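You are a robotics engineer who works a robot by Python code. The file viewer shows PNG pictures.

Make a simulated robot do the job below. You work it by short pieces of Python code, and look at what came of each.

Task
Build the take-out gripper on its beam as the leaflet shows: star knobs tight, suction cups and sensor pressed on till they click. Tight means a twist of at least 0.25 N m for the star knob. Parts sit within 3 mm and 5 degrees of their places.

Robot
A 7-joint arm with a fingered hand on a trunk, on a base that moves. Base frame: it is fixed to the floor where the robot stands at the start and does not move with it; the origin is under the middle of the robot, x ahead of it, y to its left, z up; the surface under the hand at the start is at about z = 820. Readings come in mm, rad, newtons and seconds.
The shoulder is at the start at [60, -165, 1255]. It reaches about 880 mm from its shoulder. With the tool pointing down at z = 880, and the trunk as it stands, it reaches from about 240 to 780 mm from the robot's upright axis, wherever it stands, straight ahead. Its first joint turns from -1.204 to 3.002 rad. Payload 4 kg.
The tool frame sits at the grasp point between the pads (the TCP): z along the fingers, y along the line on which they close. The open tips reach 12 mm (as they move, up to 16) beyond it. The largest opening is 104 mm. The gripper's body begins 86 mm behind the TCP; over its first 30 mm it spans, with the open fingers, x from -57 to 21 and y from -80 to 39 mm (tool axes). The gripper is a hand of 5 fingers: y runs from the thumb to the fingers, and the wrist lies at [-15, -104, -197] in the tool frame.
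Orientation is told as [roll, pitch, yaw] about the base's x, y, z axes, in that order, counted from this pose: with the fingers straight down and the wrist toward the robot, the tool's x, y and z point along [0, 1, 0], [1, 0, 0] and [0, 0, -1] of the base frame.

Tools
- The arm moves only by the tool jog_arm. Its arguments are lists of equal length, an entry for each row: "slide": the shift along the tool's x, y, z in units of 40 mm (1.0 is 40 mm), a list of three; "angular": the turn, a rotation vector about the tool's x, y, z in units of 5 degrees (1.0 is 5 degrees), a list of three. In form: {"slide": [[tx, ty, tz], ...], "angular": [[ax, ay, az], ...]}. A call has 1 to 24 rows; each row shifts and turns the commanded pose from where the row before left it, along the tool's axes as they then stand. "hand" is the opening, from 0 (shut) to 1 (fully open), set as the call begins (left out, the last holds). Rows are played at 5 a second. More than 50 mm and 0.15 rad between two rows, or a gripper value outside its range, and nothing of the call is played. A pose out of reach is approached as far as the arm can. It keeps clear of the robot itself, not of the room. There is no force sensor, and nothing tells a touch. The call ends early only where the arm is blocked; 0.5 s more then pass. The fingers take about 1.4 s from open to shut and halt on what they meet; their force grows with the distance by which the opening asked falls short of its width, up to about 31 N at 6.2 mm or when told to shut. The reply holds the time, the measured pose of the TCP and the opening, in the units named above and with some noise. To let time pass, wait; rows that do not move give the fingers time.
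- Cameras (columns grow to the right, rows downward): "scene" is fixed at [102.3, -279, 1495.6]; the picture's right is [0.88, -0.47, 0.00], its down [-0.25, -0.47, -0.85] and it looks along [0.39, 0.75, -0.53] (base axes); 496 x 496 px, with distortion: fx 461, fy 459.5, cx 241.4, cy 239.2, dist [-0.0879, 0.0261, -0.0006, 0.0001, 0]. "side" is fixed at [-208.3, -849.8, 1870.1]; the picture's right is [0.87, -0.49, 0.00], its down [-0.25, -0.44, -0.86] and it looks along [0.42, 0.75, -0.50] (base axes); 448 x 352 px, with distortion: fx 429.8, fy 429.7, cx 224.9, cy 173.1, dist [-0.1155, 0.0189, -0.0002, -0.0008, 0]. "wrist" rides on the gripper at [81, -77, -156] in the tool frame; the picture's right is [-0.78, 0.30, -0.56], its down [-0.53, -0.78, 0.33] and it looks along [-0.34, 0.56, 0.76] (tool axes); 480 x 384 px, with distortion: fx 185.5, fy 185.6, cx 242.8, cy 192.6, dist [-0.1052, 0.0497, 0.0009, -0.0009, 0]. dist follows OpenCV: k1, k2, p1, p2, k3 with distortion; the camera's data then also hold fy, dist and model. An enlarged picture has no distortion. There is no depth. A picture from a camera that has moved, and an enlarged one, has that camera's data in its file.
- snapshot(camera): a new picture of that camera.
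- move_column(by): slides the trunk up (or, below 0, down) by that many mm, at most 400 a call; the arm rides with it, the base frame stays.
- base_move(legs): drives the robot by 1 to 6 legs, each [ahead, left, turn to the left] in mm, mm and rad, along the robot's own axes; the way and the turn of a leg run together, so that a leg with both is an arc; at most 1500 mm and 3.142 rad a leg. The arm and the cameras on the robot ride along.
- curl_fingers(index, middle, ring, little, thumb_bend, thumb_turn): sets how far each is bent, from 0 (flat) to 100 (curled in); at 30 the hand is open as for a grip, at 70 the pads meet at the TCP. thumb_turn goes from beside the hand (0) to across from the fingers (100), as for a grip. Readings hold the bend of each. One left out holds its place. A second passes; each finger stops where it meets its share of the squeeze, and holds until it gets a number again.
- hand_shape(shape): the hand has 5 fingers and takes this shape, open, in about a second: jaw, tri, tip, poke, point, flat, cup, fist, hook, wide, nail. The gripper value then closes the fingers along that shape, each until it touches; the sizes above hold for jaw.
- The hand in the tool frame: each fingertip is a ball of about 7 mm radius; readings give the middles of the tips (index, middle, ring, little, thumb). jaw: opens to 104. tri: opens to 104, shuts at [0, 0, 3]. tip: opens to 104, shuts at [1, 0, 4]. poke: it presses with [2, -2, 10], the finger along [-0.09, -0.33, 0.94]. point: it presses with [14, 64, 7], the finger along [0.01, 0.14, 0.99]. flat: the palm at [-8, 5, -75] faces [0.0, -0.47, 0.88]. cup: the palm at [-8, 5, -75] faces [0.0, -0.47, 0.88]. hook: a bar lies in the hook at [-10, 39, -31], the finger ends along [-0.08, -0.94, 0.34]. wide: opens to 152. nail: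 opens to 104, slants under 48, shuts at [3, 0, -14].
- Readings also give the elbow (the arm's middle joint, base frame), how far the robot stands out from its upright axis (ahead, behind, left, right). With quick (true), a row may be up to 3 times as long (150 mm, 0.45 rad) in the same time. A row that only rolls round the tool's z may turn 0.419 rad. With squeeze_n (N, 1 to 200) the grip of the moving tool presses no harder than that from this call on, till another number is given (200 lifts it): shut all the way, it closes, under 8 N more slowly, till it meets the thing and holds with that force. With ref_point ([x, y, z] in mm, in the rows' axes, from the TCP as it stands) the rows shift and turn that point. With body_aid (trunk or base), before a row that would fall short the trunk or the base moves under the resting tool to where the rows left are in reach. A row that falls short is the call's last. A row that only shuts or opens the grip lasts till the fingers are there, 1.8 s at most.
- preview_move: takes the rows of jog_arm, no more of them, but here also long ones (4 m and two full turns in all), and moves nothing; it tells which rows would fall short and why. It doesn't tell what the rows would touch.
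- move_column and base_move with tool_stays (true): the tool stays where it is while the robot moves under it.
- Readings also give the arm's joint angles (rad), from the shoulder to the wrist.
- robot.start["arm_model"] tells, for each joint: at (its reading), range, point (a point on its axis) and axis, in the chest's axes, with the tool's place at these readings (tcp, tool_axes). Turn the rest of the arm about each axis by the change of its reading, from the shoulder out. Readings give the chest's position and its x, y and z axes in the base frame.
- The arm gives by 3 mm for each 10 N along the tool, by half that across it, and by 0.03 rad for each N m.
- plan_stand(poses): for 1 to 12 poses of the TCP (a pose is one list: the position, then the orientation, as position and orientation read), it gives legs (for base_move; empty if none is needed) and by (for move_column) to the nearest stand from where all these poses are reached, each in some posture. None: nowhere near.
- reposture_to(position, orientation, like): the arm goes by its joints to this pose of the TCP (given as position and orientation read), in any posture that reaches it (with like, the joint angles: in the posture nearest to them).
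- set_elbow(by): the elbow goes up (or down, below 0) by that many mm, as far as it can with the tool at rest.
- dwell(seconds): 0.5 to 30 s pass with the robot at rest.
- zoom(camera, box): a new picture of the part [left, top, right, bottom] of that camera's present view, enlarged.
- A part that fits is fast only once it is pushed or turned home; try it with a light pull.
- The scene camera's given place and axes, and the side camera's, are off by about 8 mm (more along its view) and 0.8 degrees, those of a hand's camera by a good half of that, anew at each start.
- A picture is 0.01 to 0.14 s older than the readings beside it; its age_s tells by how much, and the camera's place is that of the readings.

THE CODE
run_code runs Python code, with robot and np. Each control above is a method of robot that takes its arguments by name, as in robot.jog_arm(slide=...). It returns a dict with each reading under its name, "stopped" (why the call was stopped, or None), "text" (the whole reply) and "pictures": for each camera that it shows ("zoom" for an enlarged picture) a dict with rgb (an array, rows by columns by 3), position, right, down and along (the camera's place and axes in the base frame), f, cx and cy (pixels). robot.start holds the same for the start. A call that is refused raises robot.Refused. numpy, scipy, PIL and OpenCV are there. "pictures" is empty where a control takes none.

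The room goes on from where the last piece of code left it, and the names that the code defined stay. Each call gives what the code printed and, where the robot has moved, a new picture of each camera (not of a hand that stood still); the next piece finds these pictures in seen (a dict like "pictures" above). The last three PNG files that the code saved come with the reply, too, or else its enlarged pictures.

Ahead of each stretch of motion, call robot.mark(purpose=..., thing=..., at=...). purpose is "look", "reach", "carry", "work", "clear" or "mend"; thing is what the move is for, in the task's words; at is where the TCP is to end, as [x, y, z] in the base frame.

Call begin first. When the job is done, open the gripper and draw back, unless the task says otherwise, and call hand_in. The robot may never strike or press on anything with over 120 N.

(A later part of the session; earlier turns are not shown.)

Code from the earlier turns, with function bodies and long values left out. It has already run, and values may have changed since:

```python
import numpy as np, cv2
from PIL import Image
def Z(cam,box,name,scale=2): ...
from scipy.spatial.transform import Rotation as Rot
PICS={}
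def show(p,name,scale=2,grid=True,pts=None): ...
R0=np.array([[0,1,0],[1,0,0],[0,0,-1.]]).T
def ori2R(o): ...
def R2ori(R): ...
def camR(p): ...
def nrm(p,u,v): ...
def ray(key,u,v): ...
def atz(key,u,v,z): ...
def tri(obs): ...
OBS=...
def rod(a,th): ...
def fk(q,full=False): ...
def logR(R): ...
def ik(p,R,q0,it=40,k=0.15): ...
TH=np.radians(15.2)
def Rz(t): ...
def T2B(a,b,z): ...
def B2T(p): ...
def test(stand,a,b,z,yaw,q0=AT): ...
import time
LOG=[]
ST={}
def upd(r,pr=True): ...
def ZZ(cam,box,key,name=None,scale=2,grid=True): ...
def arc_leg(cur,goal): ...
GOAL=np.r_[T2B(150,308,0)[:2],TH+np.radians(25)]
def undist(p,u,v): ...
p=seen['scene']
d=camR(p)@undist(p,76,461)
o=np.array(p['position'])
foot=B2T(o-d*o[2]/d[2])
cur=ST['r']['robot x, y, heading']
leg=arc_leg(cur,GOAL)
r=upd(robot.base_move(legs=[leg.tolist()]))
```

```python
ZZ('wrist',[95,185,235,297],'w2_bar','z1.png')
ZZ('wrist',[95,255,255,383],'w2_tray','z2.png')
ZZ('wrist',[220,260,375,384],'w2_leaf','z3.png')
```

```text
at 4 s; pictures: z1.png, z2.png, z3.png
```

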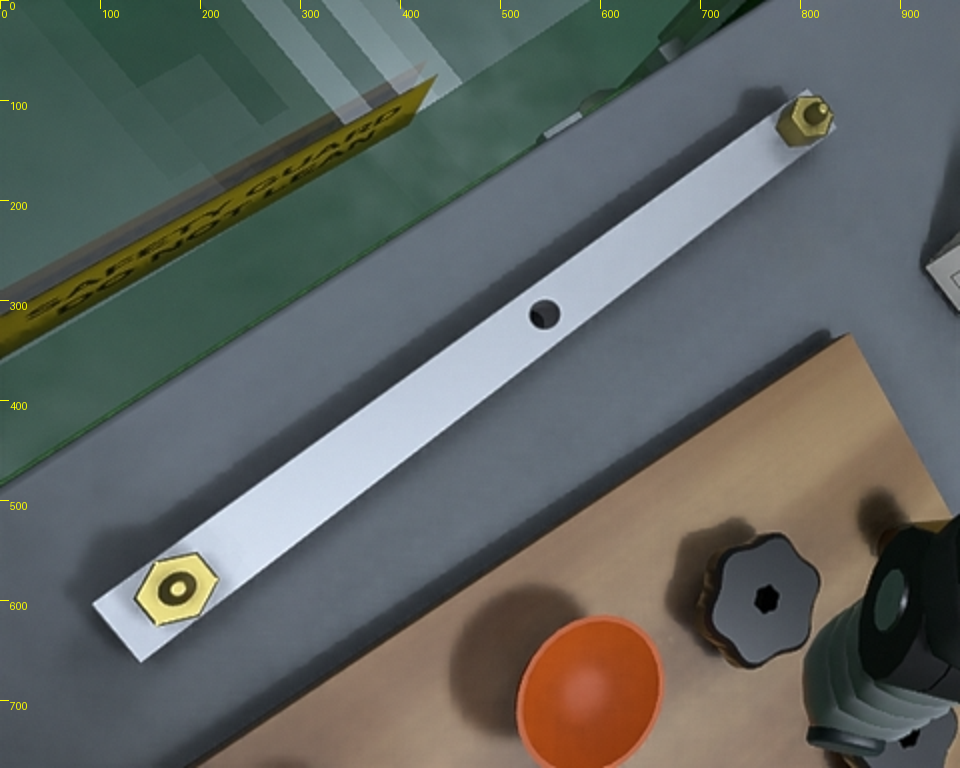

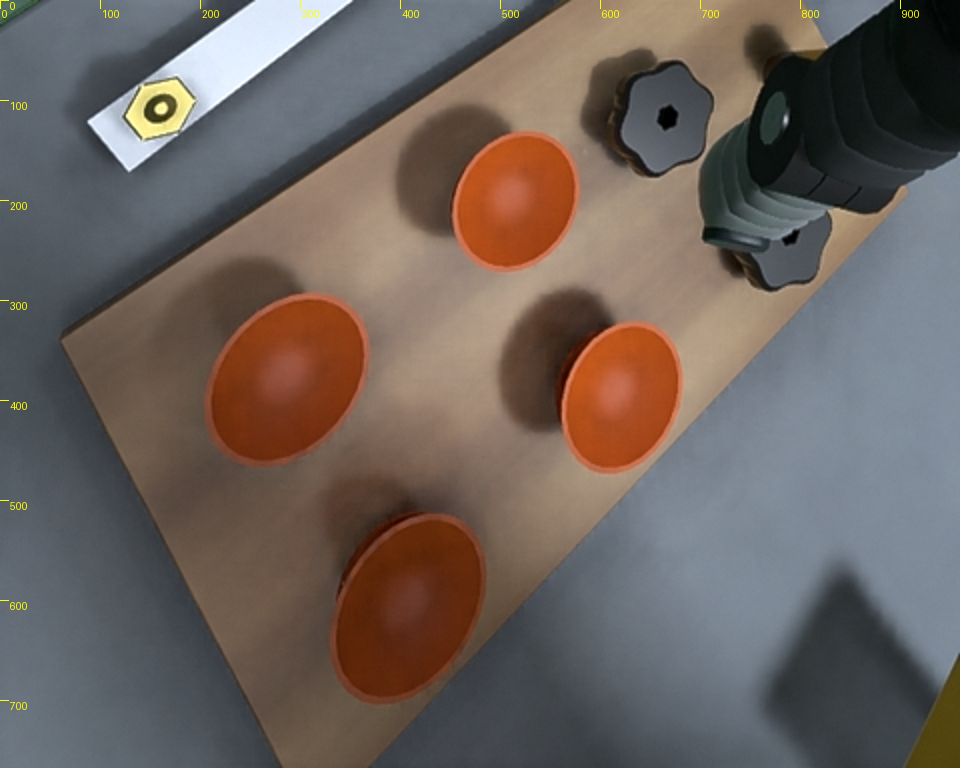

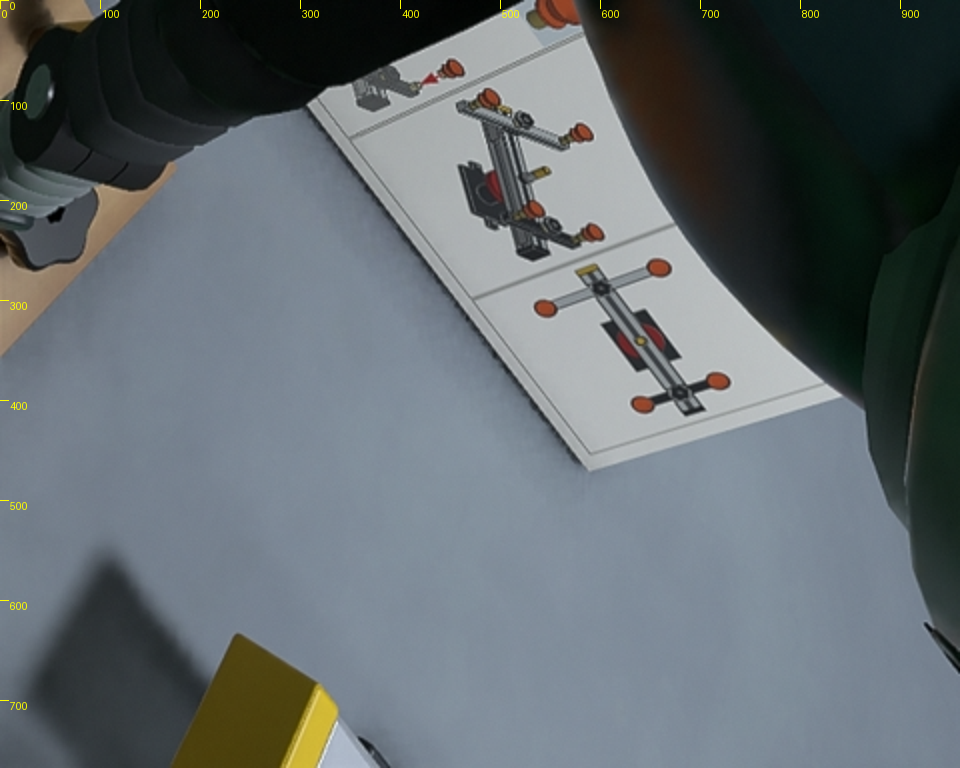

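```python
from scipy.optimize import least_squares
def add(key,d):
    for k,(u,v) in d.items():
        OBS.setdefault(k,[]); OBS[k]=[o for o in OBS[k] if o[0]!=key]+[(key,u,v)]
add('w1_L',{'studL':(534,441)})
add('w1_S',{'studS':(682,602),'sock':(191,363),'sb_hole':(712,292),'sb_far':(806,81)})
add('w1_T',{'knobA':(44,352),'knobB':(413,507),'sens':(418,246),'trayC1':(303,76),'trayC2':(797,489),'leafBL':(499,21)})
add('s_tray2',{'trayC1':(378,343),'trayC2':(747,622),'leafBL':(538,316),'lbC4':(344,172),'lbC4b':(345,242)})
add('s_tray1',{'trayC3':(69,616),'trayC4':(386,953),'lbC1':(81,464),'lbC2':(131,496),'lbC2b':(138,566)})
add('d_tray',{'trayC1':(519,298),'leafBL':(612,281),'lbC4':(493,196)})
add('w1_leaf',{'lf1':(277,384),'lf2':(189,485),'lf3':(393,498),'lf4':(334,560),'lf5':(298,484),'leafTR':(876,112)})
add('s_leaf',{'lf1':(196,282),'lf2':(88,535),'lf3':(445,446),'lf4':(371,616),'lf5':(273,469)})
add('w2_leaf',{'lf1':(659,267),'lf2':(546,308),'lf3':(718,381),'lf4':(643,404),'lf5':(640,341)})
add('d_beam',{'lf1':(778,61),'lf2':(721,203),'lf4':(869,245),'lf5':(818,164)})
add('s_sbar2',{'sb_far':(797,153),'sbC1':(222,726),'sbC2':(333,794),'sbC2b':(311,877),'sbC4':(855,247)})
add('d_sbar2',{'sb_far':(688,294),'sb_near':(418,493),'sb_hole':(549,451),'studS':(166,157),'sbC1':(358,562),'sbC2':(408,587),'sbC2b':(404,636),'sbC4':(729,347),'sb_c1':(353,608)})
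add('w0_a',{'sbC1':(589,640),'sbC2':(669,655)})
add('w2_bar',{'lb_hole':(544,314),'lb_near':(178,589),'lb_far':(822,109),'lbC1':(92,604),'lbC2':(141,662),'lbC3':(808,89),'lbC4':(837,127),'knobA':(767,598),'trayC1':(849,334),'leafBL':(926,268)})
add('w2_tray',{'cup1':(287,379),'cup2':(408,607),'cup3':(516,200),'cup4':(622,396),'trayC3':(61,341),'trayC2':(908,189),'knobA':(668,117)})
# nominal mount
Ms=[]
for k in ('w0_a','w1_L','w2_bar'):
    p=PICS[k];L=LOG[p['shot']];R=ori2R(L['orientation']);Ms.append((R.T@(p['position']-np.array(L['position'])),R.T@camR(p)))
M0p=np.mean([m[0] for m in Ms],0);M0R=Rot.from_matrix([m[1] for m in Ms]).mean().as_matrix();print([m[0] for m in Ms])
def toolpose(p):
    R=camR(p)@M0R.T; return np.array(p['position'])-R@M0p,R
def ex(v):
    th=np.linalg.norm(v);return rod(v/th,th) if th>1e-12 else np.eye(3)
CAL={'scene':np.zeros(6),'side':np.zeros(6),'wrist':np.zeros(6),'shots':{}}
def mount(cal=None):
    c=(cal or CAL)['wrist'];return M0p+c[:3],M0R@ex(c[3:]/1000)
def tpose(p,cal=None):
    cal=cal or CAL
    if 'tp' not in p: p['tp']=toolpose(p)
    P,R=p['tp'];s=cal['shots'].get(p['shot'],np.zeros(6));return P+s[:3],ex(s[3:]/1000)@R
def cpose(p,cal=None):
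    cal=cal or CAL
    if p['cam']=='wrist':
        P,R=tpose(p,cal);mp,mR=mount(cal);return P+R@mp,R@mR
    if 'cR' not in p:p['cR']=camR(p)
    c=cal[p['cam']];return p['position']+c[:3],p['cR']@ex(c[3:]/1000)
def pj(p,Xc):
    s=p['scale'];Xc=np.atleast_2d(Xc);return np.squeeze((np.stack([Xc[:,0]/Xc[:,2]*p['f']+p['cx'],Xc[:,1]/Xc[:,2]*p['f']+p['cy']],1)+0.5)*s-0.5)
def proj(key,X):
    p=PICS[key];o,R=cpose(p);return pj(p,(np.array(X)-o)@R)
def ray(key,u,v):
    p=PICS[key];o,R=cpose(p);d=R@nrm(p,u,v);return o,d/np.linalg.norm(d)
SAMEZ=[['studL','studS'],['cup1','cup2','cup3','cup4'],['knobA','knobB'],['trayC1','trayC2','trayC3','trayC4'],['lbC1','lbC2','lbC4','lb_hole','sb_hole','sbC1','sbC2','sbC4','lbC3'],['lb_near','lb_far','sb_near','sb_far'],['lbC2b','lbC4b','sbC2b','sb_c1']]
VERT=[('lbC2','lbC2b'),('lbC4','lbC4b'),('sbC2','sbC2b'),('sbC1','sb_c1')]
TOOLOBS=[] # (key,u,v,xyz in tool frame,sigma_mm)
PTS={}
SIGP,SIGR=0.5,1.5
def BA(verbose=True,thr=3.5):
    names=[k for k in OBS if len(OBS[k])>=2 or any(k in g for g in SAMEZ)]
    keys=sorted({o[0] for k in names for o in OBS[k]})
    shots=sorted({PICS[k]['shot'] for k in keys if PICS[k]['cam']=='wrist'})
    for k in names:
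        if k not in PTS: PTS[k]=tri(OBS[k])[0] if len({PICS[o[0]]['cam'] for o in OBS[k]}&{'wrist'})and len(OBS[k])>1 else atz(*OBS[k][0],835)
    x0=np.r_[CAL['scene'],CAL['side'],CAL['wrist'],np.concatenate([CAL['shots'].get(s,np.zeros(6)) for s in shots]),np.concatenate([PTS[k] for k in names])]
    n0=18+6*len(shots);ix={k:i for i,k in enumerate(names)}
    byk={key:([ix[k] for k in names for o in OBS[k] if o[0]==key],np.array([o[1:3] for k in names for o in OBS[k] if o[0]==key],float)) for key in keys}
    def unpack(x): return {'scene':x[:6],'side':x[6:12],'wrist':x[12:18],'shots':{s:x[18+6*i:24+6*i] for i,s in enumerate(shots)}},x[n0:].reshape(-1,3)
    def res(x,det=False):
        cal,X=unpack(x);out=[];D=[]
        for key in keys:
            p=PICS[key];o,R=cpose(p,cal);I,uv=byk[key];e=np.atleast_2d(pj(p,(X[I]-o)@R))-uv;out.append(e.ravel()/1.5)
            if det: D+=[(names[i],key,np.round(ee,1).tolist()) for i,ee in zip(I,e) if np.linalg.norm(ee)>thr]
        if det:return D
        mp,mR=mount(cal)
        for key,u,v,Xt,sg in TOOLOBS:
            d=mR@nrm(PICS[key],u,v);d/=np.linalg.norm(d);out.append(np.cross(np.array(Xt)-mp,d)/sg)
        out+=[cal['scene']/[7,7,7,10,10,10],cal['side']/[7,7,7,10,10,10],cal['wrist']/[3.5,3.5,3.5,6,6,6]]
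        for s in shots: out.append(cal['shots'][s]/([SIGP]*3+[SIGR]*3))
        for g in SAMEZ:
            z=np.array([X[ix[k],2] for k in g if k in ix]);out.append((z-z.mean())/0.2)
        for a,b in VERT: out.append((X[ix[a],:2]-X[ix[b],:2])/0.2)
        return np.concatenate(out)
    s=least_squares(res,x0,loss='soft_l1',f_scale=2,max_nfev=30)
    cal,X=unpack(s.x);CAL.update(cal)
    for k in names:PTS[k]=X[ix[k]].copy()
    C=np.linalg.inv(s.jac.T@s.jac);sd=np.sqrt(np.diag(C))
    if verbose:
        print('cost',round(s.cost,1),'n',len(s.fun),len(x0));print('scene',cal['scene'],'side',cal['side']);print('wrist',cal['wrist'],'+-',sd[12:18])
        for k,v in cal['shots'].items():print(' shot',k,v)
        print('outliers',res(s.x,True))
    return {k:sd[n0+3*ix[k]:n0+3*ix[k]+3] for k in names}
t0=time.time();sd=BA();print(time.time()-t0)
for k in sd: print(k,B2T(PTS[k]),sd[k])
mp,mR=mount()
for key in ('w1_leaf','w0_f','w1_S'):
    print(key,[np.round(pj(PICS[key],(np.array(t)-mp)@mR)).tolist() for t in LOG[0]['fingertips']])
```

```text
[array([  82. ,  -78. , -155.1]), array([  82.5,  -77.6, -155.8]), array([  83.7,  -76.3, -152.7])]
cost 33.8 n 303 147
scene [ 11.3  13.2  -8.8 -12.1  -4.6   4.8] side [-0.2 -2.2  2.4 -2.9 -0.3 -4.4]
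wrist [-3.2 -0.9 -1.   6.5 -2.9  5.2] +- [2.9 2.9 3.1 2.8 2.  2.4]
 shot 0 [-0.  -0.1  0.   0.1 -0.1  0.1]
 shot 1 [-0.1  0.1 -0.3 -0.5 -0.5  0.2]
 shot 2 [ 0.1  0.   0.2  0.7  0.7 -0.3]
outliers [('sbC1', 'w0_a', [4.7, 1.3])]
5.136165142059326
studS [639.   28.9 954.6] [3.2 3.1 3.3]
sb_hole [730.7 -67.2 840.9] [3.7 3.4 3.5]
sb_near [655.3 -67.8 866. ] [3.4 3.2 3.5]
sb_far [805.4 -66.6 865.9] [3.9 3.6 3.5]
sb_c1 [640.6 -58.2 821.7] [3.4 3.1 3.6]
studL [637.5 289.4 954.4] [3.1 3.  3.3]
sock [638.3 159.1 934.8] [3.1 3.  3.4]
lb_hole [695.1 650.1 840.9] [3.4 3.4 3.5]
lb_near [580.1 648.9 865.9] [3.  3.  3.5]
lb_far [809.7 650.4 865.9] [3.7 3.7 3.5]
knobA [690.2 537.2 861.2] [3.3 3.2 3.5]
knobB [699.6 472.5 861.2] [3.3 3.2 3.5]
sens [743.9 506.9 881.2] [3.4 3.4 3.5]
cup1 [565.1 568.1 873.1] [2.9 2.9 3.5]
cup2 [554.8 498.9 873.1] [2.9 2.9 3.5]
cup3 [634.6 558.2 873.1] [3.1 3.1 3.5]
cup4 [624.4 488.7 873.1] [3.1 3.  3.5]
trayC1 [779.3 576.8 836.5] [3.6 3.6 3.6]
trayC2 [757.4 429.3 836.4] [3.5 3.4 3.5]
leafBL [827.7 573.  826.8] [3.7 3.7 3.6]
lbC4 [824.8 641.3 841. ] [3.8 3.8 3.5]
lbC4b [824.7 641.3 821.6] [3.8 3.8 3.6]
trayC3 [532.  612.9 836.5] [2.9 2.9 3.5]
trayC4 [510.1 465.5 836.5] [2.7 2.8 3.6]
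lbC1 [565.4 658.5 840.9] [3.  3.  3.5]
lbC2 [565.7 639.4 840.9] [3.  3.  3.5]
lbC2b [565.7 639.5 821.8] [3.  3.  3.6]
lf1 [881.2 246.1 906.5] [3.9 3.6 3.4]
lf2 [852.4 245.5 856.8] [3.8 3.6 3.5]
lf3 [877.5 181.1 897.9] [3.9 3.6 3.5]
lf4 [858.7 180.6 865.5] [3.9 3.6 3.5]
lf5 [867.4 213.3 881.7] [3.9 3.6 3.5]
sbC1 [640.6 -58.1 840.8] [3.4 3.1 3.5]
sbC2 [640.9 -77.7 840.9] [3.4 3.2 3.5]
sbC2b [640.9 -77.8 821.7] [3.4 3.2 3.6]
sbC4 [820.5 -76.3 840.9] [4.  3.6 3.5]
lbC3 [824.6 660.  840.9] [3.8 3.8 3.5]
w1_leaf [[453.0, 402.0], [514.0, 449.0], [592.0, 489.0], [712.0, 507.0], [256.0, 1061.0]]
w0_f [[402.0, 211.0], [439.0, 240.0], [487.0, 265.0], [562.0, 276.0], [279.0, 620.0]]
w1_S [[487.0, -594.0], [558.0, -538.0], [651.0, -491.0], [794.0, -470.0], [252.0, 189.0]]
at 4 s; pictures: none, as the robot has not moved
```

```python
np.set_printoptions(precision=4,suppress=True,linewidth=150)
for k in ('w0_a','w1_L','w2_bar'):
    p=PICS[k];L=LOG[p['shot']];print(p['position'],p['right'],p['down'],p['along'],L['position'],L['orientation'])
print(Rot.from_matrix([m[1] for m in Ms]).as_rotvec())
print(M0R)
np.set_printoptions(precision=1,suppress=True,linewidth=150)
```

```text
[ 529.9  138.5 1249.4] [ 0.2971 -0.7762  0.556 ] [-0.7771 -0.5349 -0.3316] [ 0.5548 -0.3336 -0.7622] [607.4, 56.7, 1094.0] [0.001, 0.003, 0.0]
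[ 519.8  471.7 1249. ] [ 0.539  -0.6347  0.5538] [-0.5564 -0.7618 -0.3316] [ 0.6323 -0.1294 -0.7638] [620.1, 419.5, 1093.0] [0.0, 0.002, 0.338]
[ 382.4  785.1 1248.1] [ 0.7282 -0.4031  0.5544] [-0.252  -0.9096 -0.3303] [ 0.6373  0.1008 -0.7639] [494.1, 770.2, 1095.0] [0.003, 0.002, 0.698]
[[-0.6749  0.6737  2.5058]
 [-0.6699  0.6716  2.5078]
 [-0.6744  0.669   2.5055]]
[[-0.7761 -0.5351 -0.3336]
 [ 0.2967 -0.7767  0.5556]
 [-0.5564  0.3323  0.7616]]
at 4 s; pictures: none, as the robot has not moved
```

```python
from scipy.spatial.transform import Slerp
def RT(yaw,roll=0,pitch=0): return Rz(TH)@Rot.from_euler('xyz',np.radians([roll,pitch,yaw])).as_matrix()@R0
CMD={}
def sync(): CMD['p']=ST['p'].copy();CMD['R']=ST['R'].copy()
def path_rows(wps,vmax=42,wmax=0.14,blend=0.35,nmin=1,ease=True):
    P=[CMD['p']]+[np.array(w[0],float) for w in wps];Rs=[CMD['R']]+[w[1] for w in wps]
    vs=[w[2] if len(w)>2 else vmax for w in wps]
    dur=[max(np.linalg.norm(P[i+1]-P[i])/vs[i],np.linalg.norm(logR(Rs[i].T@Rs[i+1]))/wmax,1e-3) for i in range(len(wps))]
    T=np.r_[0,np.cumsum(dur)];tot=T[-1]
    e=min(1.0,tot) if ease else 0
    n=max(nmin,int(np.ceil(tot+e-1e-6)));sl=Slerp(T,Rot.from_matrix(Rs));P=np.array(P)
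    def s_of(t):
        if e==0:return t*tot/n
        v=tot/(n-e) if n>e else tot
        if n<2*e: return tot*t/n
        return v*t*t/(2*e) if t<e else (v*(t-e/2) if t<=n-e else tot-v*(n-t)**2/(2*e))
    out=[]
    for i in range(1,n+1):
        s=min(tot,s_of(i)) if i<n else tot
        h=min(blend*2,s,tot-s);ss=np.linspace(s-h,s+h,7)
        p=np.mean([[np.interp(x,T,P[:,j]) for j in range(3)] for x in ss],0)
        out.append((p,sl([s])[0].as_matrix()))
    return out
def to_rows(poses):
    p,R=CMD['p'],CMD['R'];S=[];A=[]
    for P,Q in poses:
        S.append((R.T@(P-p)/40).tolist());A.append((logR(R.T@Q)/np.radians(5)).tolist());p,R=P,Q
    return S,A
def play(poses,pr=True,**kw):
    S,A=to_rows(poses);r=upd(robot.jog_arm(slide=S,angular=A,**kw),pr)
    CMD['p'],CMD['R']=poses[-1][0].copy(),poses[-1][1].copy()
    if pr: print('   rows',len(S),'err',np.round(B2T(ST['p']-CMD['p']),1),np.round(np.degrees(Rz(-TH)@logR(ST['R']@CMD['R'].T)),2))
    if r['stopped']: print(r['text'])
    return r
def go(wps,vmax=42,wmax=0.14,nmin=1,**kw): return play(path_rows(wps,vmax,wmax,nmin=nmin),**kw)
def prev(wps,**kw):
    S,A=to_rows(path_rows(wps,**kw));print(len(S),robot.preview_move(slide=S,angular=A)['text'])
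robot.mark(purpose='reach',thing='long bar',at=T2B(733,650.3,839).tolist())
r=upd(robot.hand_shape(shape='tri'));print(r['fingertips'],r['bend'])
r=upd(robot.move_column(by=-75))
sync()
prev([(T2B(728,645,930),RT(90.3)),(T2B(733,650.3,839),RT(90.3))])
```

```text
t=5.2 stop=None T=[678.7, 614.0, 1094.8] rpy=[0.17, 0.11, 24.74] w=102.0 q=[1.143, 0.152, -0.881, 1.604, 0.483, -1.803, 0.911] chestz=1254.4
[[9.5, 58.1, 3.2], [-9.2, 59.3, 4.3], [-25.9, -8.6, -51.8], [-37.1, -8.5, -57.8], [0.1, -58.9, 2.2]] [31.0, 30.0, 93.0, 93.0, 30.0, 97.0]
t=6.7 stop=None T=[677.6, 614.8, 1019.0] rpy=[0.11, 0.17, 24.85] w=102.0 q=[1.145, 0.152, -0.881, 1.606, 0.485, -1.805, 0.911] chestz=1181.5
12 every row is in reach
fingertips at the last pose, as now bent (base frame): [[512.0, 873.0, 837.0], [530.0, 879.0, 836.0], [563.0, 819.0, 895.0], [573.0, 822.0, 902.0], [553.0, 762.0, 838.0]]
at 7 s; pictures: scene, wrist, side
```

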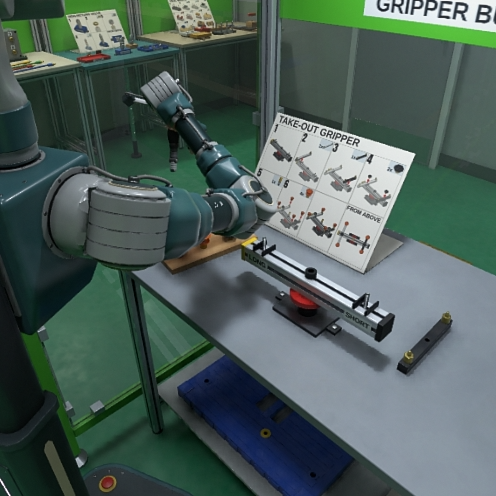

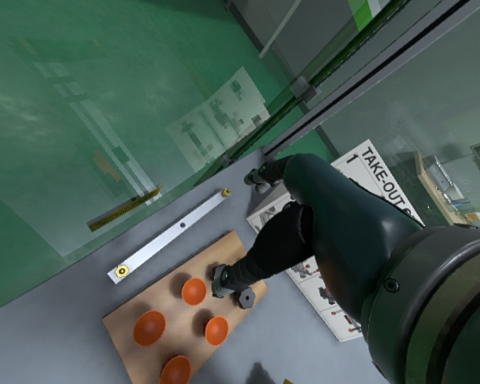

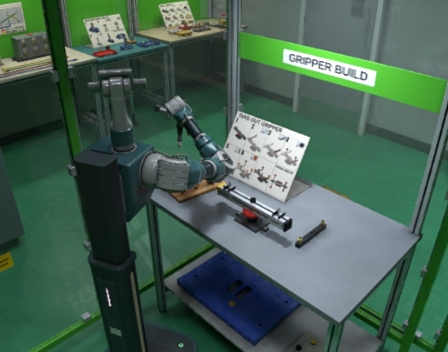

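```python
ZZ('wrist',[95,178,245,298],'w3_bar')
ZZ('wrist',[95,255,275,384],'w3_tray')
r=go([(T2B(731,646,945),RT(80)),(T2B(736,650.3,900),RT(90.3))],hand=0.42)
print(r['fingertips'],r['elbow'])
show(PICS['w3_bar'],'z1.png',pts=[proj('w3_bar',PTS[k]) for k in PTS])
ZZ('wrist',[120,130,360,322],'w4_a','z2.png')
```

```text
t=9.7 stop=None T=[738.5, 648.3, 901.3] rpy=[0.11, 0.17, 89.94] w=41.4 q=[1.131, 0.148, -0.869, 0.974, 1.183, -1.227, -0.574] chestz=1179.1
   rows 10 err [ 2.5 -2.   1.3] [-0.2  0.1 -0.4]
[[8.2, 28.7, 4.3], [-8.2, 27.9, 3.5], [-24.5, -7.6, -54.9], [-36.4, -8.3, -62.1], [0.3, -31.1, 3.0]] [476.9, 421.2, 1046.1]
at 10 s; pictures: scene, wrist, side, z1.png, z2.png
```

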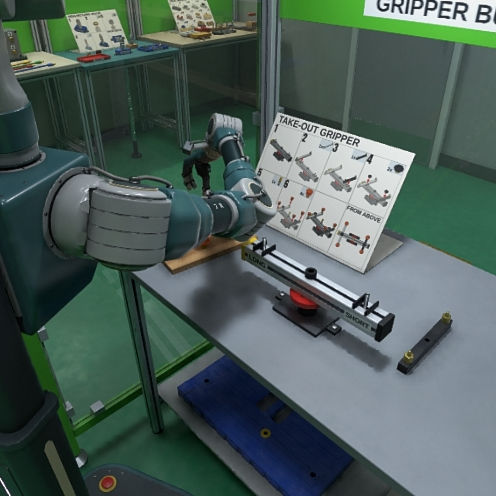

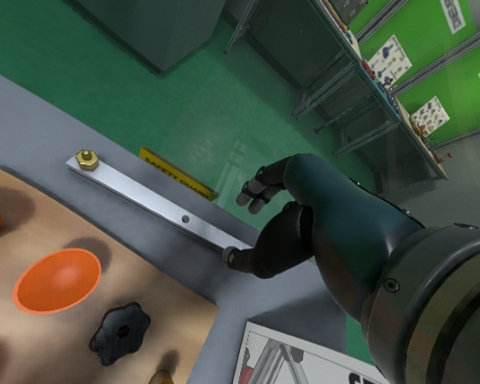

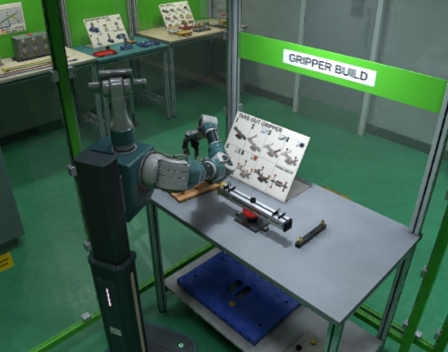

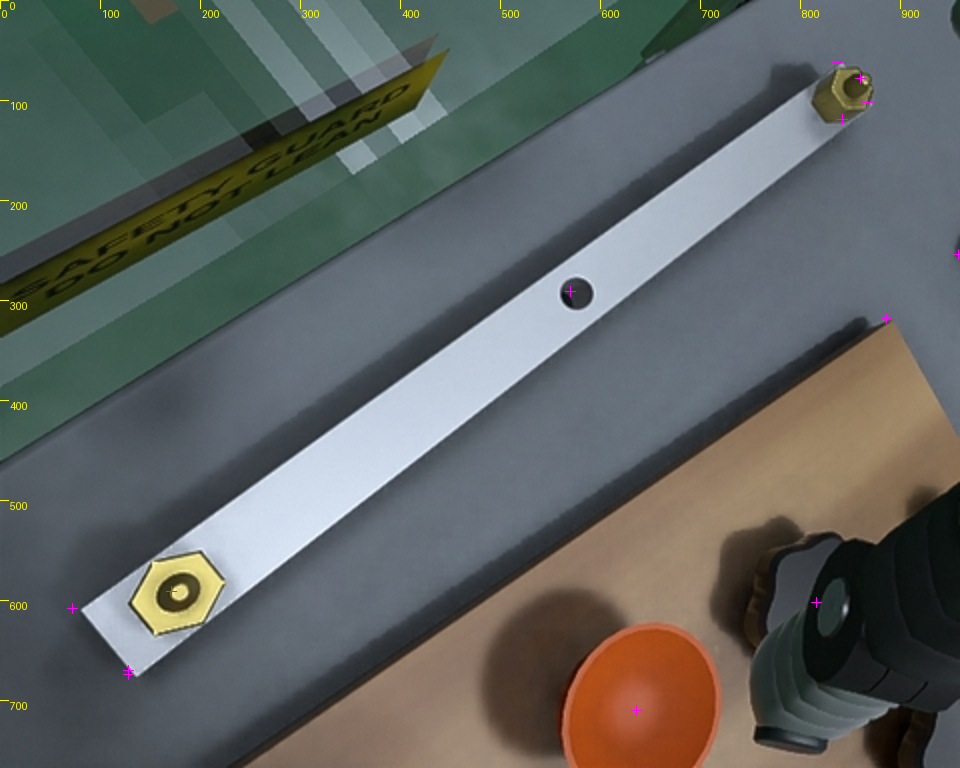

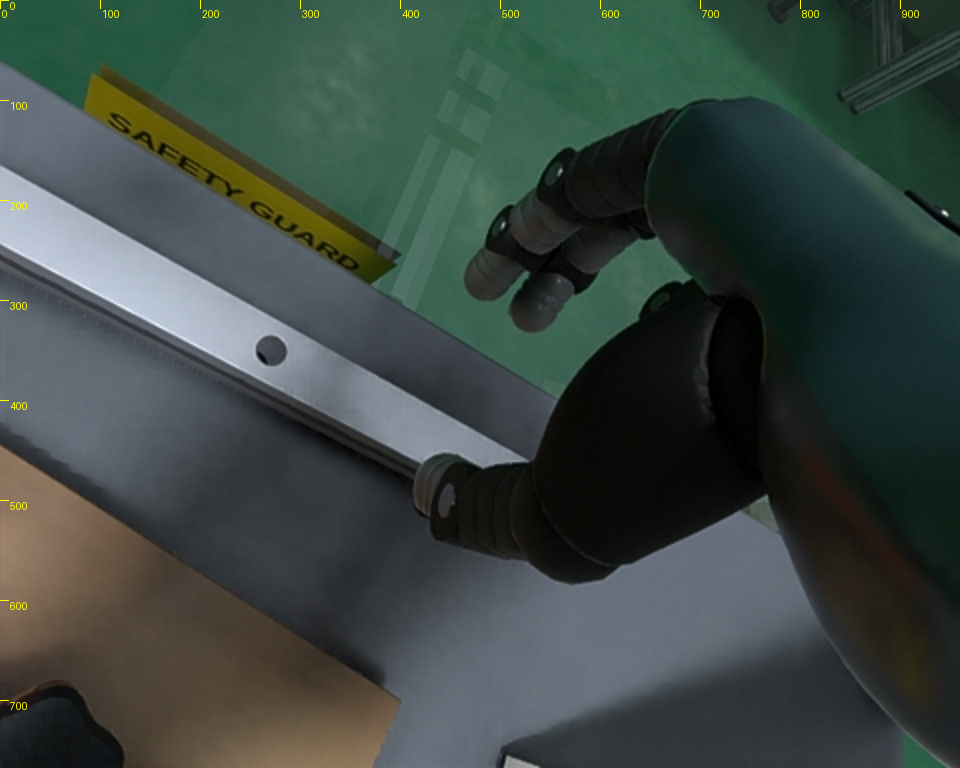

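```python
p=ZZ('wrist',[55,135,205,255],'w4_b');show(p,'z1.png',pts=[proj('w4_b',PTS[k]) for k in PTS])
p=ZZ('wrist',[60,250,230,384],'w4_c');show(p,'z2.png',pts=[proj('w4_c',PTS[k]) for k in PTS])
p=ZZ('wrist',[195,180,315,276],'w4_f');mp,mR=mount();show(p,'z3.png',pts=[pj(p,(np.array(t)-mp)@mR) for t in ST['r']['fingertips']])
print([pj(p,(np.array(t)-mp)@mR) for t in ST['r']['fingertips']])
```

```text
[array([371.7, 167.2]), array([461.4, 228.5]), array([824.5, 435.7]), array([957.3, 483.3]), array([280.7, 597. ])]
at 10 s; pictures: z1.png, z2.png, z3.png
```

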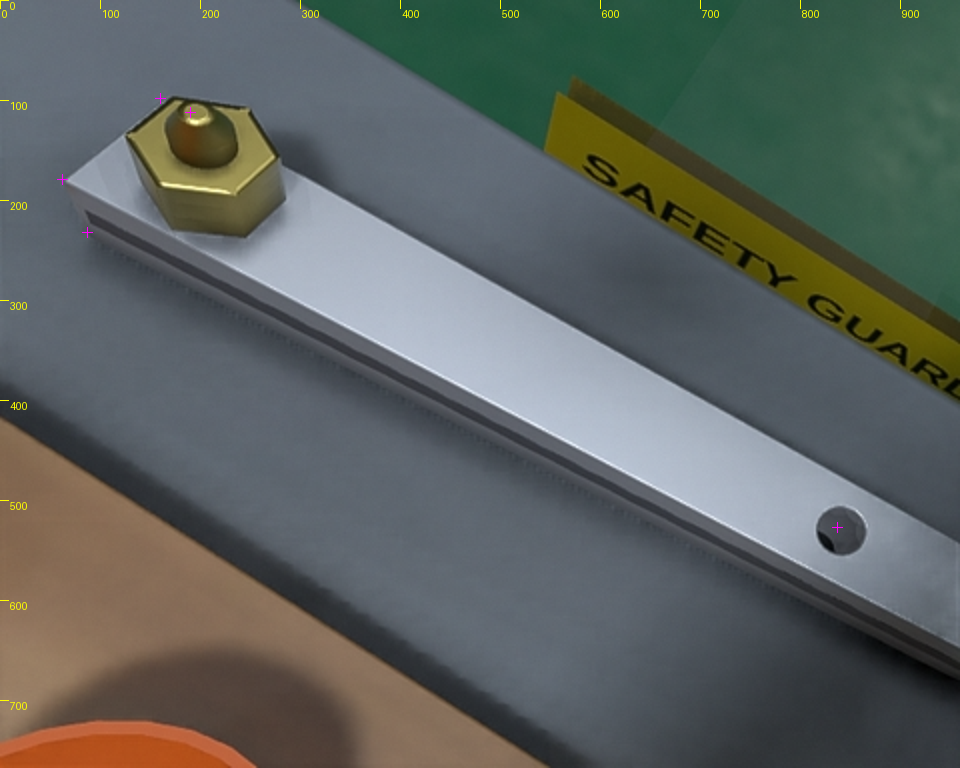

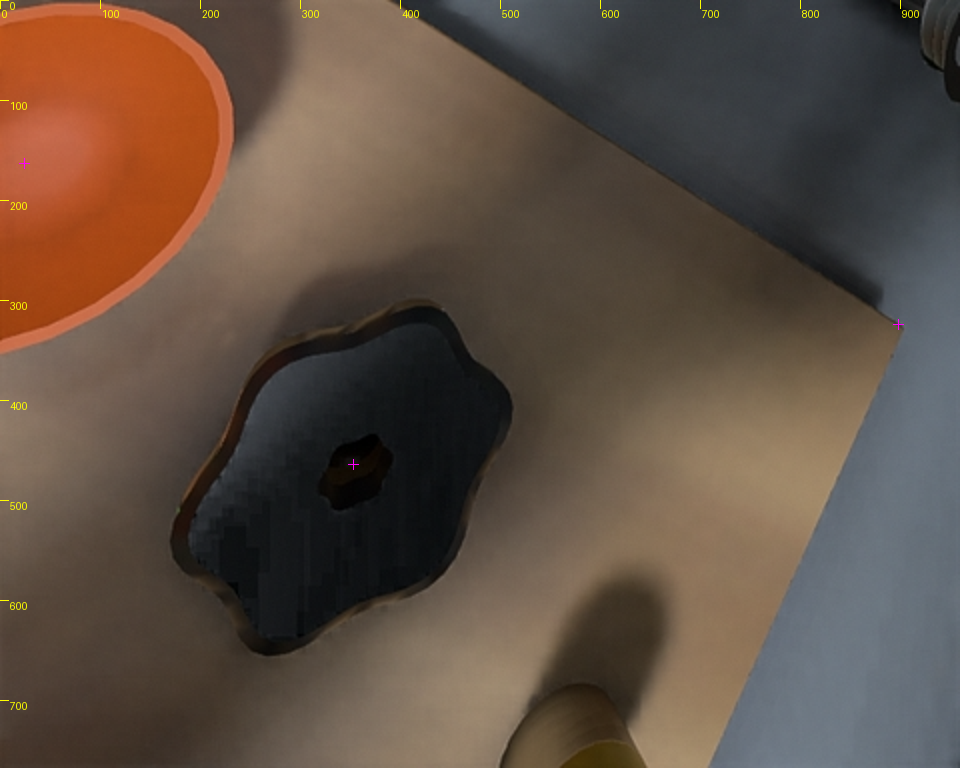

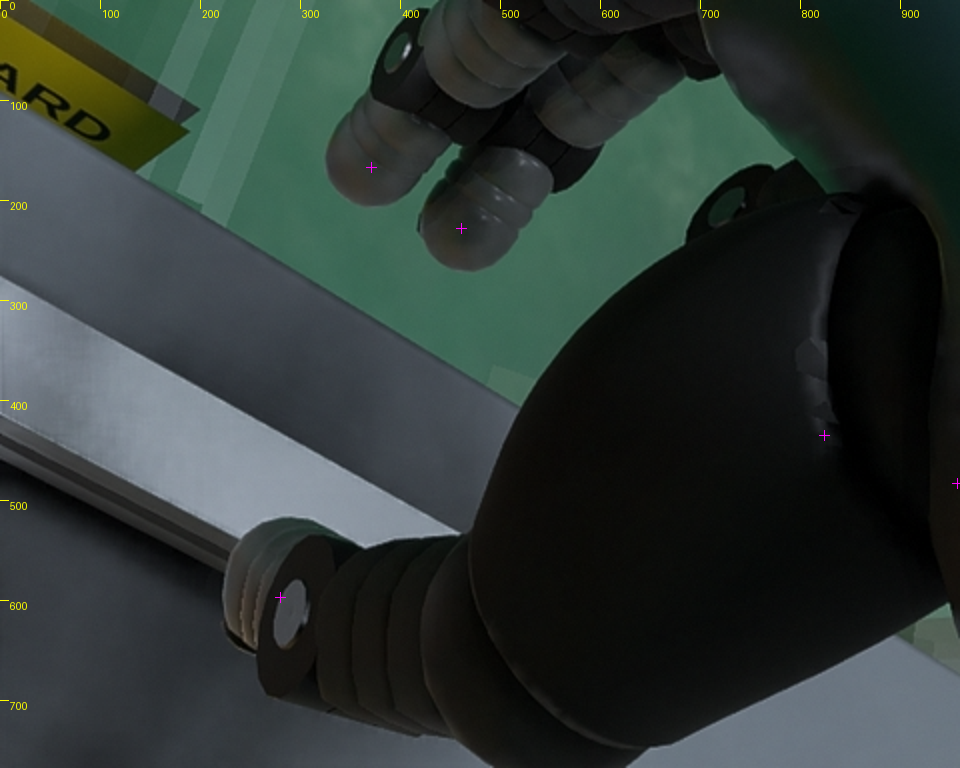

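```python
add('w3_bar',{'lb_hole':(577,293),'lb_near':(180,592),'lb_far':(866,80),'lbC1':(81,610),'lbC2':(136,677),'trayC1':(891,321)})
add('w4_b',{'lb_hole':(841,530),'lb_near':(196,114),'lbC2':(66,181)})
add('w4_c',{'knobA':(356,472),'trayC1':(903,328)})
add('w4_a',{'lb_hole':(271,351),'trayC1':(400,700),'leafBL':(502,750)})
ft=ST['r']['fingertips']
TOOLOBS[:]=[('w4_f',375,157,ft[0],0.6),('w4_f',469,221,ft[1],0.6)]
old=M0p.copy();M0p=np.array([81.,-77,-156]);CAL['wrist'][:3]+=old-M0p
def toolpose(p):
    R1=camR(p)@M0R.T;L=LOG[p['shot']];R2=ori2R(L['orientation']);R=ex(logR(R2@R1.T)/2)@R1
    return (np.array(p['position'])-R@M0p+np.array(L['position']))/2,R
for p in PICS.values(): p.pop('tp',None)
SIGP,SIGR=0.7,1.2
sd=BA()
for k in sd: print(k,B2T(PTS[k]),sd[k])
def pose_now(key):
    P,R=tpose(PICS[key]);return B2T(P),np.degrees(R2ori(Rz(-TH)@R))
print(pose_now('w4_a'))
```

```text
cost 42.0 n 349 159
scene [ 11.7  14.2 -12.1 -12.6  -4.2   5.2] side [ 0.5 -0.3 -0.9 -3.5  0.1 -3.9]
wrist [-2.7 -1.   3.2  6.5 -3.   5.7] +- [0.6 0.8 1.  2.  1.6 1.2]
 shot 0 [ 0.1 -0.3  0.3 -0.1 -0.3  0. ]
 shot 1 [-0.4  0.1 -0.   0.1 -0.2  0.3]
 shot 2 [ 0.4 -0.3 -0.2  0.4  0.8 -0.1]
 shot 4 [-0.2  0.3  0.2  0.1 -0.1  0.1]
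 shot 5 [-0.   0.2 -0.1  0.  -0.5 -0.3]
outliers [('sbC1', 'w0_a', [4.9, 1.3]), ('leafBL', 'w4_a', [1.8, 3.9])]
studS [639.   28.9 951.5] [0.9 0.7 1.3]
sb_hole [730.5 -67.  837.9] [1.1 0.9 1.4]
sb_near [655.2 -67.6 862.9] [1.  0.9 1.4]
sb_far [805.2 -66.6 862.8] [1.2 0.9 1.4]
sb_c1 [640.6 -58.  818.7] [1.  0.9 1.4]
studL [637.6 289.1 951.3] [0.7 0.5 1.3]
sock [638.3 159.  931.7] [0.8 0.6 1.3]
lb_hole [695.3 649.3 837.9] [0.8 0.6 1.4]
lb_near [580.4 648.3 862.8] [0.7 0.6 1.3]
lb_far [809.8 649.6 862.8] [0.9 0.8 1.4]
knobA [690.1 536.2 858.3] [0.8 0.5 1.4]
knobB [699.5 471.7 858.3] [0.8 0.6 1.4]
sens [743.8 506.1 878.2] [0.9 0.8 1.5]
cup1 [565.2 567.4 870.1] [0.7 0.6 1.3]
cup2 [555.  498.3 870.1] [0.7 0.6 1.3]
cup3 [634.7 557.4 870.2] [0.7 0.6 1.3]
cup4 [624.4 488.1 870.2] [0.7 0.6 1.3]
trayC1 [779.2 575.9 833.5] [0.9 0.6 1.4]
trayC2 [757.2 428.7 833.4] [0.9 0.6 1.4]
leafBL [827.9 572.8 823.1] [1.  0.8 1.5]
lbC4 [824.7 640.5 837.9] [1.  0.8 1.4]
lbC4b [824.7 640.5 818.6] [1.  0.9 1.4]
trayC3 [532.2 612.2 833.5] [0.7 0.7 1.4]
trayC4 [510.4 465.1 833.5] [0.7 0.9 1.4]
lbC1 [565.6 657.8 837.8] [0.7 0.6 1.4]
lbC2 [565.9 638.7 837.8] [0.7 0.6 1.4]
lbC2b [565.8 638.8 818.8] [0.7 0.6 1.4]
lf1 [880.9 245.7 903.4] [1.1 0.7 1.4]
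lf2 [852.1 245.1 853.8] [1.1 0.7 1.4]
lf3 [877.2 180.9 894.8] [1.1 0.8 1.4]
lf4 [858.4 180.3 862.4] [1.1 0.8 1.4]
lf5 [867.1 213.  878.6] [1.1 0.7 1.4]
sbC1 [640.6 -57.9 837.7] [1.  0.9 1.4]
sbC2 [640.9 -77.6 837.9] [1.  0.9 1.4]
sbC2b [640.8 -77.6 818.6] [1.1 0.9 1.4]
sbC4 [820.2 -76.2 837.9] [1.3 1.  1.4]
lbC3 [824.8 659.2 837.9] [1.2 0.9 1.4]
(array([738.5, 649. , 900.5]), array([ 0.1,  0.1, 89.9]))
at 10 s; pictures: none, as the robot has not moved
```

```python
def sync_key(key): P,R=tpose(PICS[key]);CMD['p']=P.copy();CMD['R']=R.copy()
def hold(n=1,**kw): return play([(CMD['p'],CMD['R'])]*n,**kw)
sync_key('w4_a')
r=go([(T2B(736.3,649.5,833),RT(90.35))],vmax=25)
ZZ('wrist',[120,130,320,290],'w5_a')
r=hold(hand=0);print(r['fingertips'])
p=ZZ('wrist',[120,130,320,290],'w6_a');show(p,'z2.png',pts=[proj('w6_a',PTS[k]) for k in PTS])
show(PICS['w5_a'],'z1.png',pts=[proj('w5_a',PTS[k]) for k in PTS])
```

```text
t=11.0 stop=None T=[733.4, 649.4, 834.5] rpy=[0.23, 0.06, 90.51] w=41.7 q=[1.056, 0.129, -0.906, 0.897, 1.192, -1.115, -0.661] chestz=1178.8
   rows 4 err [-2.9 -0.1  1.5] [-0.1  0.2  0.2]
t=12.5 stop=None T=[733.7, 649.2, 834.2] rpy=[0.23, 0.06, 90.51] w=13.9 q=[1.056, 0.129, -0.906, 0.895, 1.194, -1.115, -0.663] chestz=1178.8
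   rows 1 err [-2.6 -0.3  1.2] [-0.1  0.2  0.2]
[[8.8, 13.2, 3.8], [-8.9, 13.3, 3.0], [-25.7, -7.2, -57.5], [-37.4, -8.0, -63.2], [-0.6, -16.8, 2.9]]
at 12 s; pictures: scene, wrist, side, z2.png, z1.png
```

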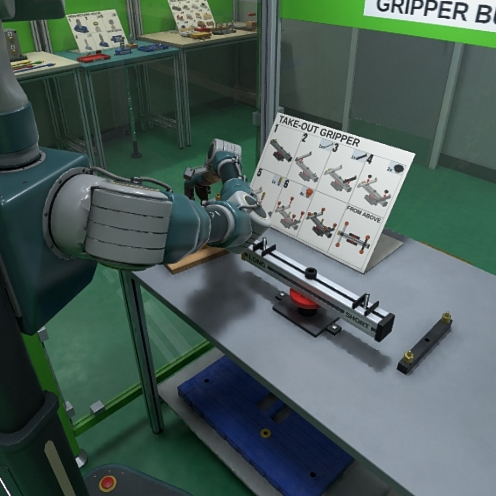

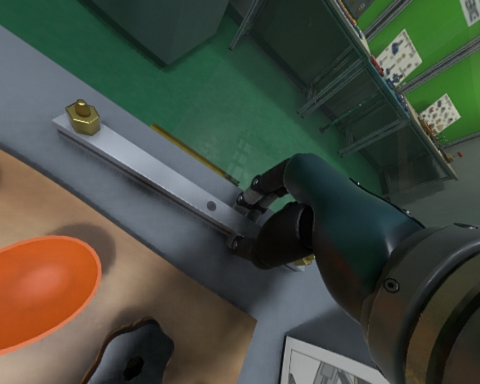

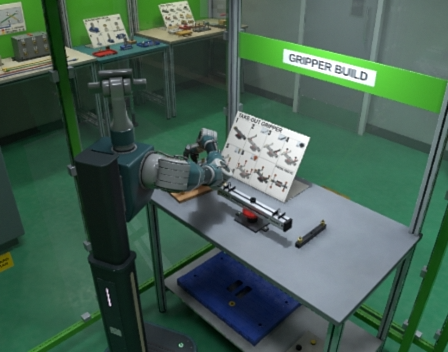

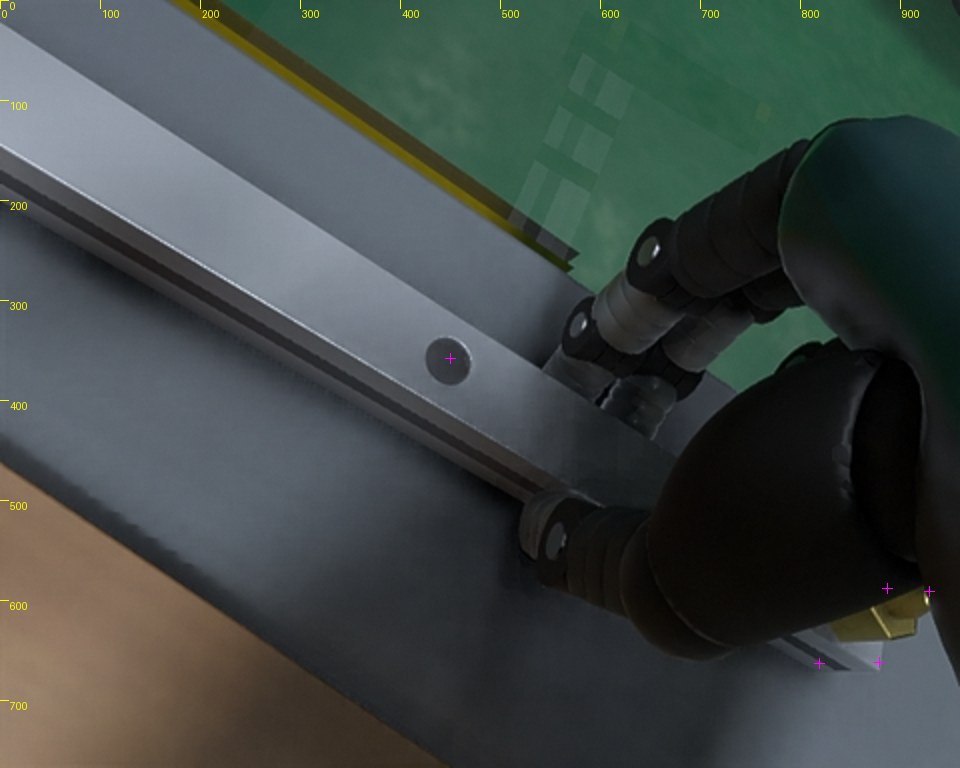

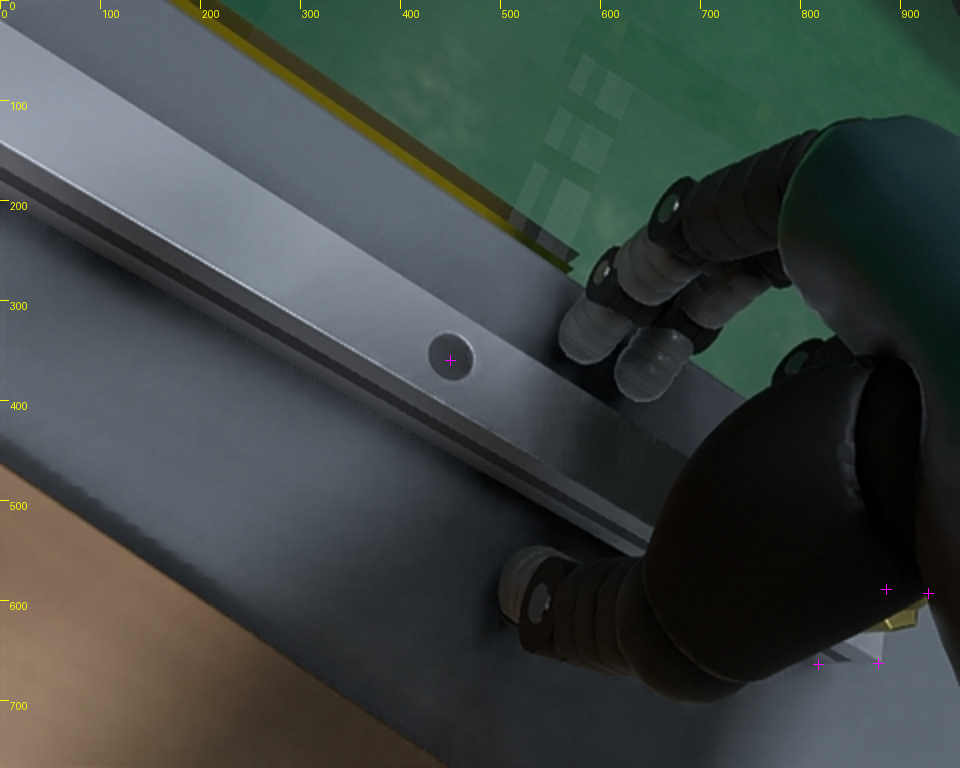

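```python
ZZ('wrist',[40,85,140,165],'w6_n');ZZ('wrist',[170,165,270,245],'w6_h');ZZ('wrist',[250,220,350,300],'w6_e')
robot.mark(purpose='carry',thing='long bar',at=T2B(675.8,289.1,931).tolist())
CMD['p']=T2B(735,649.5,833.5)
r=go([(T2B(735,649.5,858),RT(90.35),14),(T2B(722,630,925),RT(90.35),35),(T2B(680,400,992),RT(90.3)),(T2B(676,313,985),RT(90.3),30)])
print(r['fingertips'])
p=ZZ('wrist',[20,80,340,336],'w7_all');show(p,'z1.png',pts=[proj('w7_all',PTS[k]) for k in ('studL','sock')])
ZZ('scene',[215,190,325,300],'s7','z2.png')
```

```text
t=15.8 stop=None T=[676.5, 312.5, 983.9] rpy=[-0.11, -0.11, 90.51] w=8.8 q=[0.738, 1.073, -0.494, 1.902, 1.642, -1.41, -0.534] chestz=1180.0
   rows 14 err [ 0.5 -0.5 -1.1] [ 0.1 -0.1  0.2]
[[9.8, 11.5, 4.3], [-4.6, 12.0, 3.0], [-25.6, -3.8, -66.3], [-37.3, -6.2, -71.3], [1.6, -15.8, 2.8]]
at 16 s; pictures: scene, wrist, side, z1.png, z2.png
```

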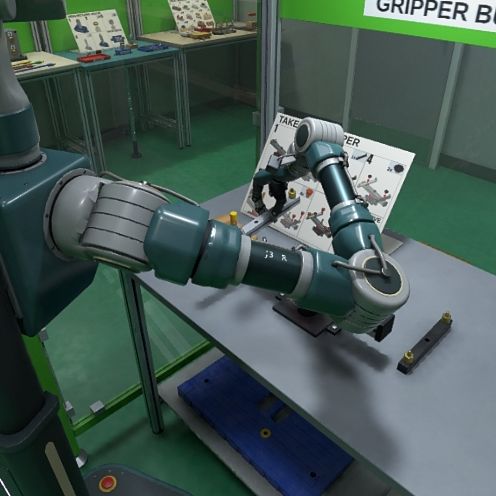

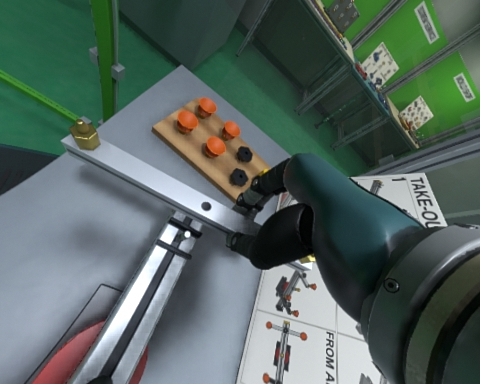

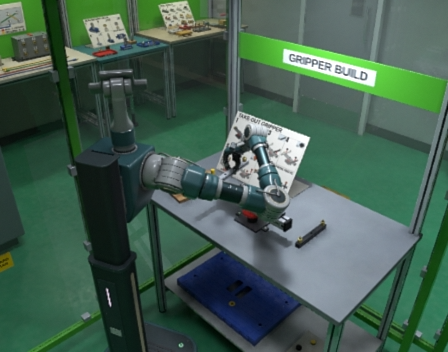

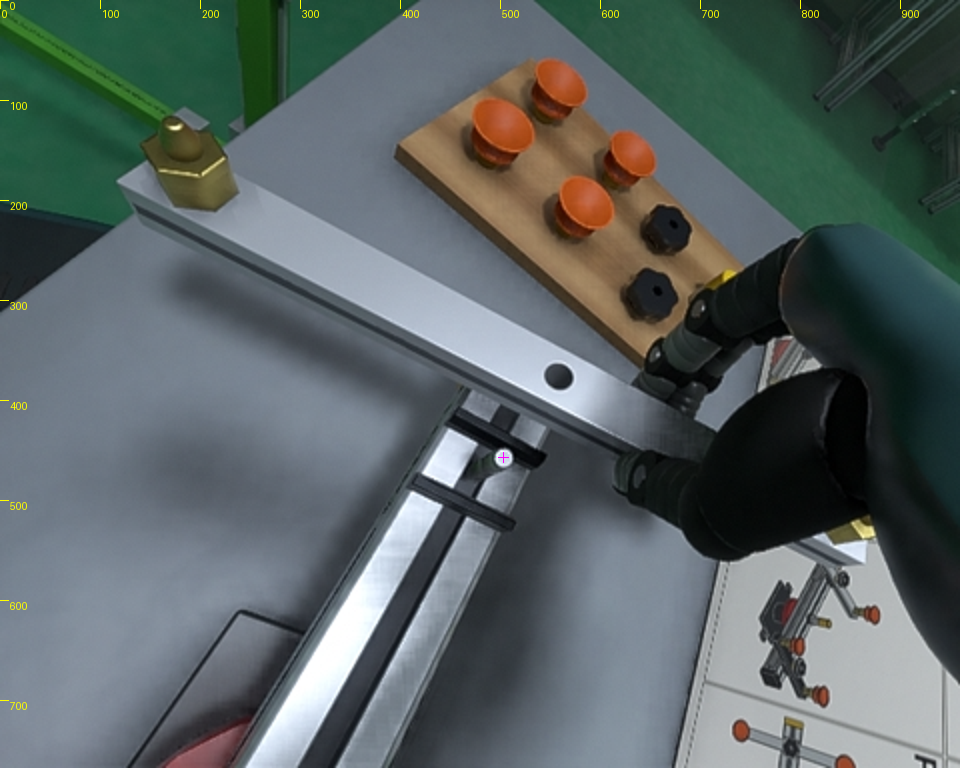

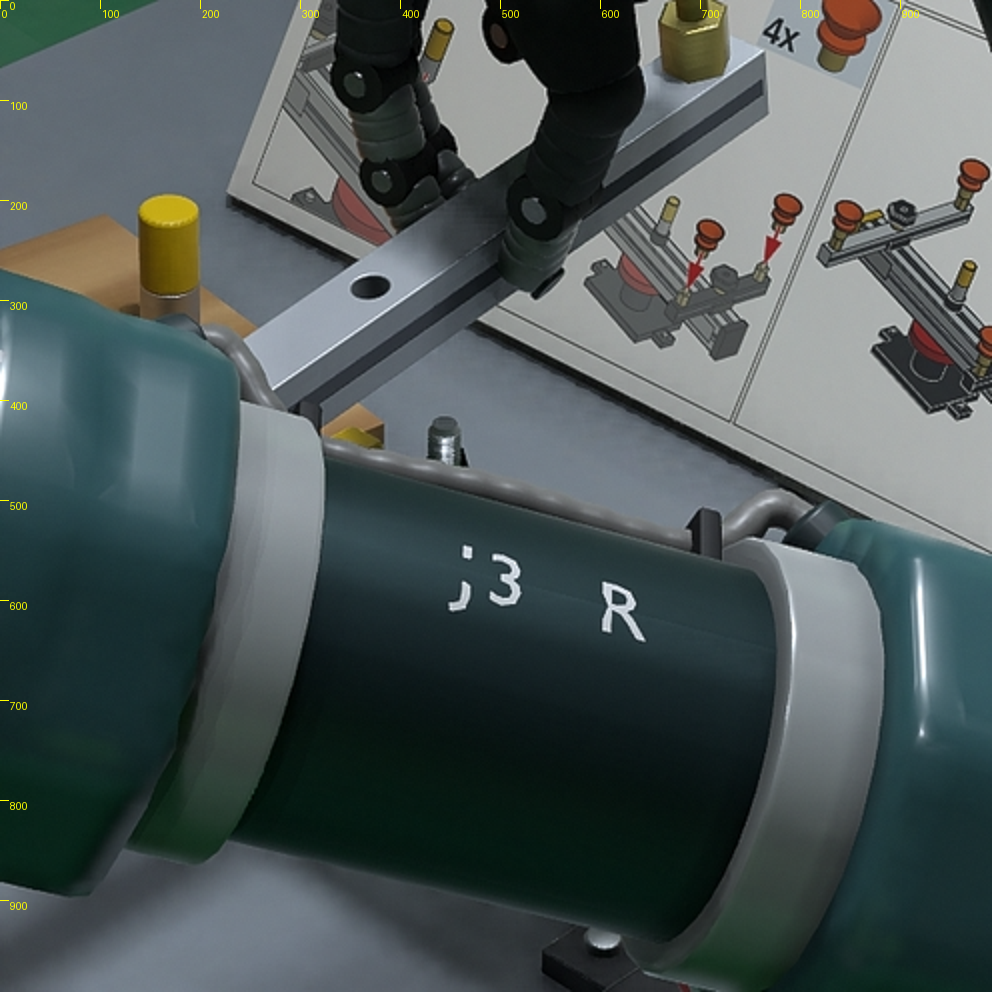

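```python
print('elbow',B2T(ST['r']['elbow']))
p=ZZ('wrist',[50,100,150,180],'w7_n','z1.png')
p=ZZ('wrist',[160,185,260,265],'w7_h','z2.png')
p=ZZ('wrist',[250,220,350,300],'w7_e')
a=Image.fromarray(PICS['w7_e']['rgb']).resize((960,768),Image.BICUBIC);show(p,'z3.png')
```

```text
elbow [ 517.2  -28.9 1065. ]
at 16 s; pictures: z1.png, z2.png, z3.png
```

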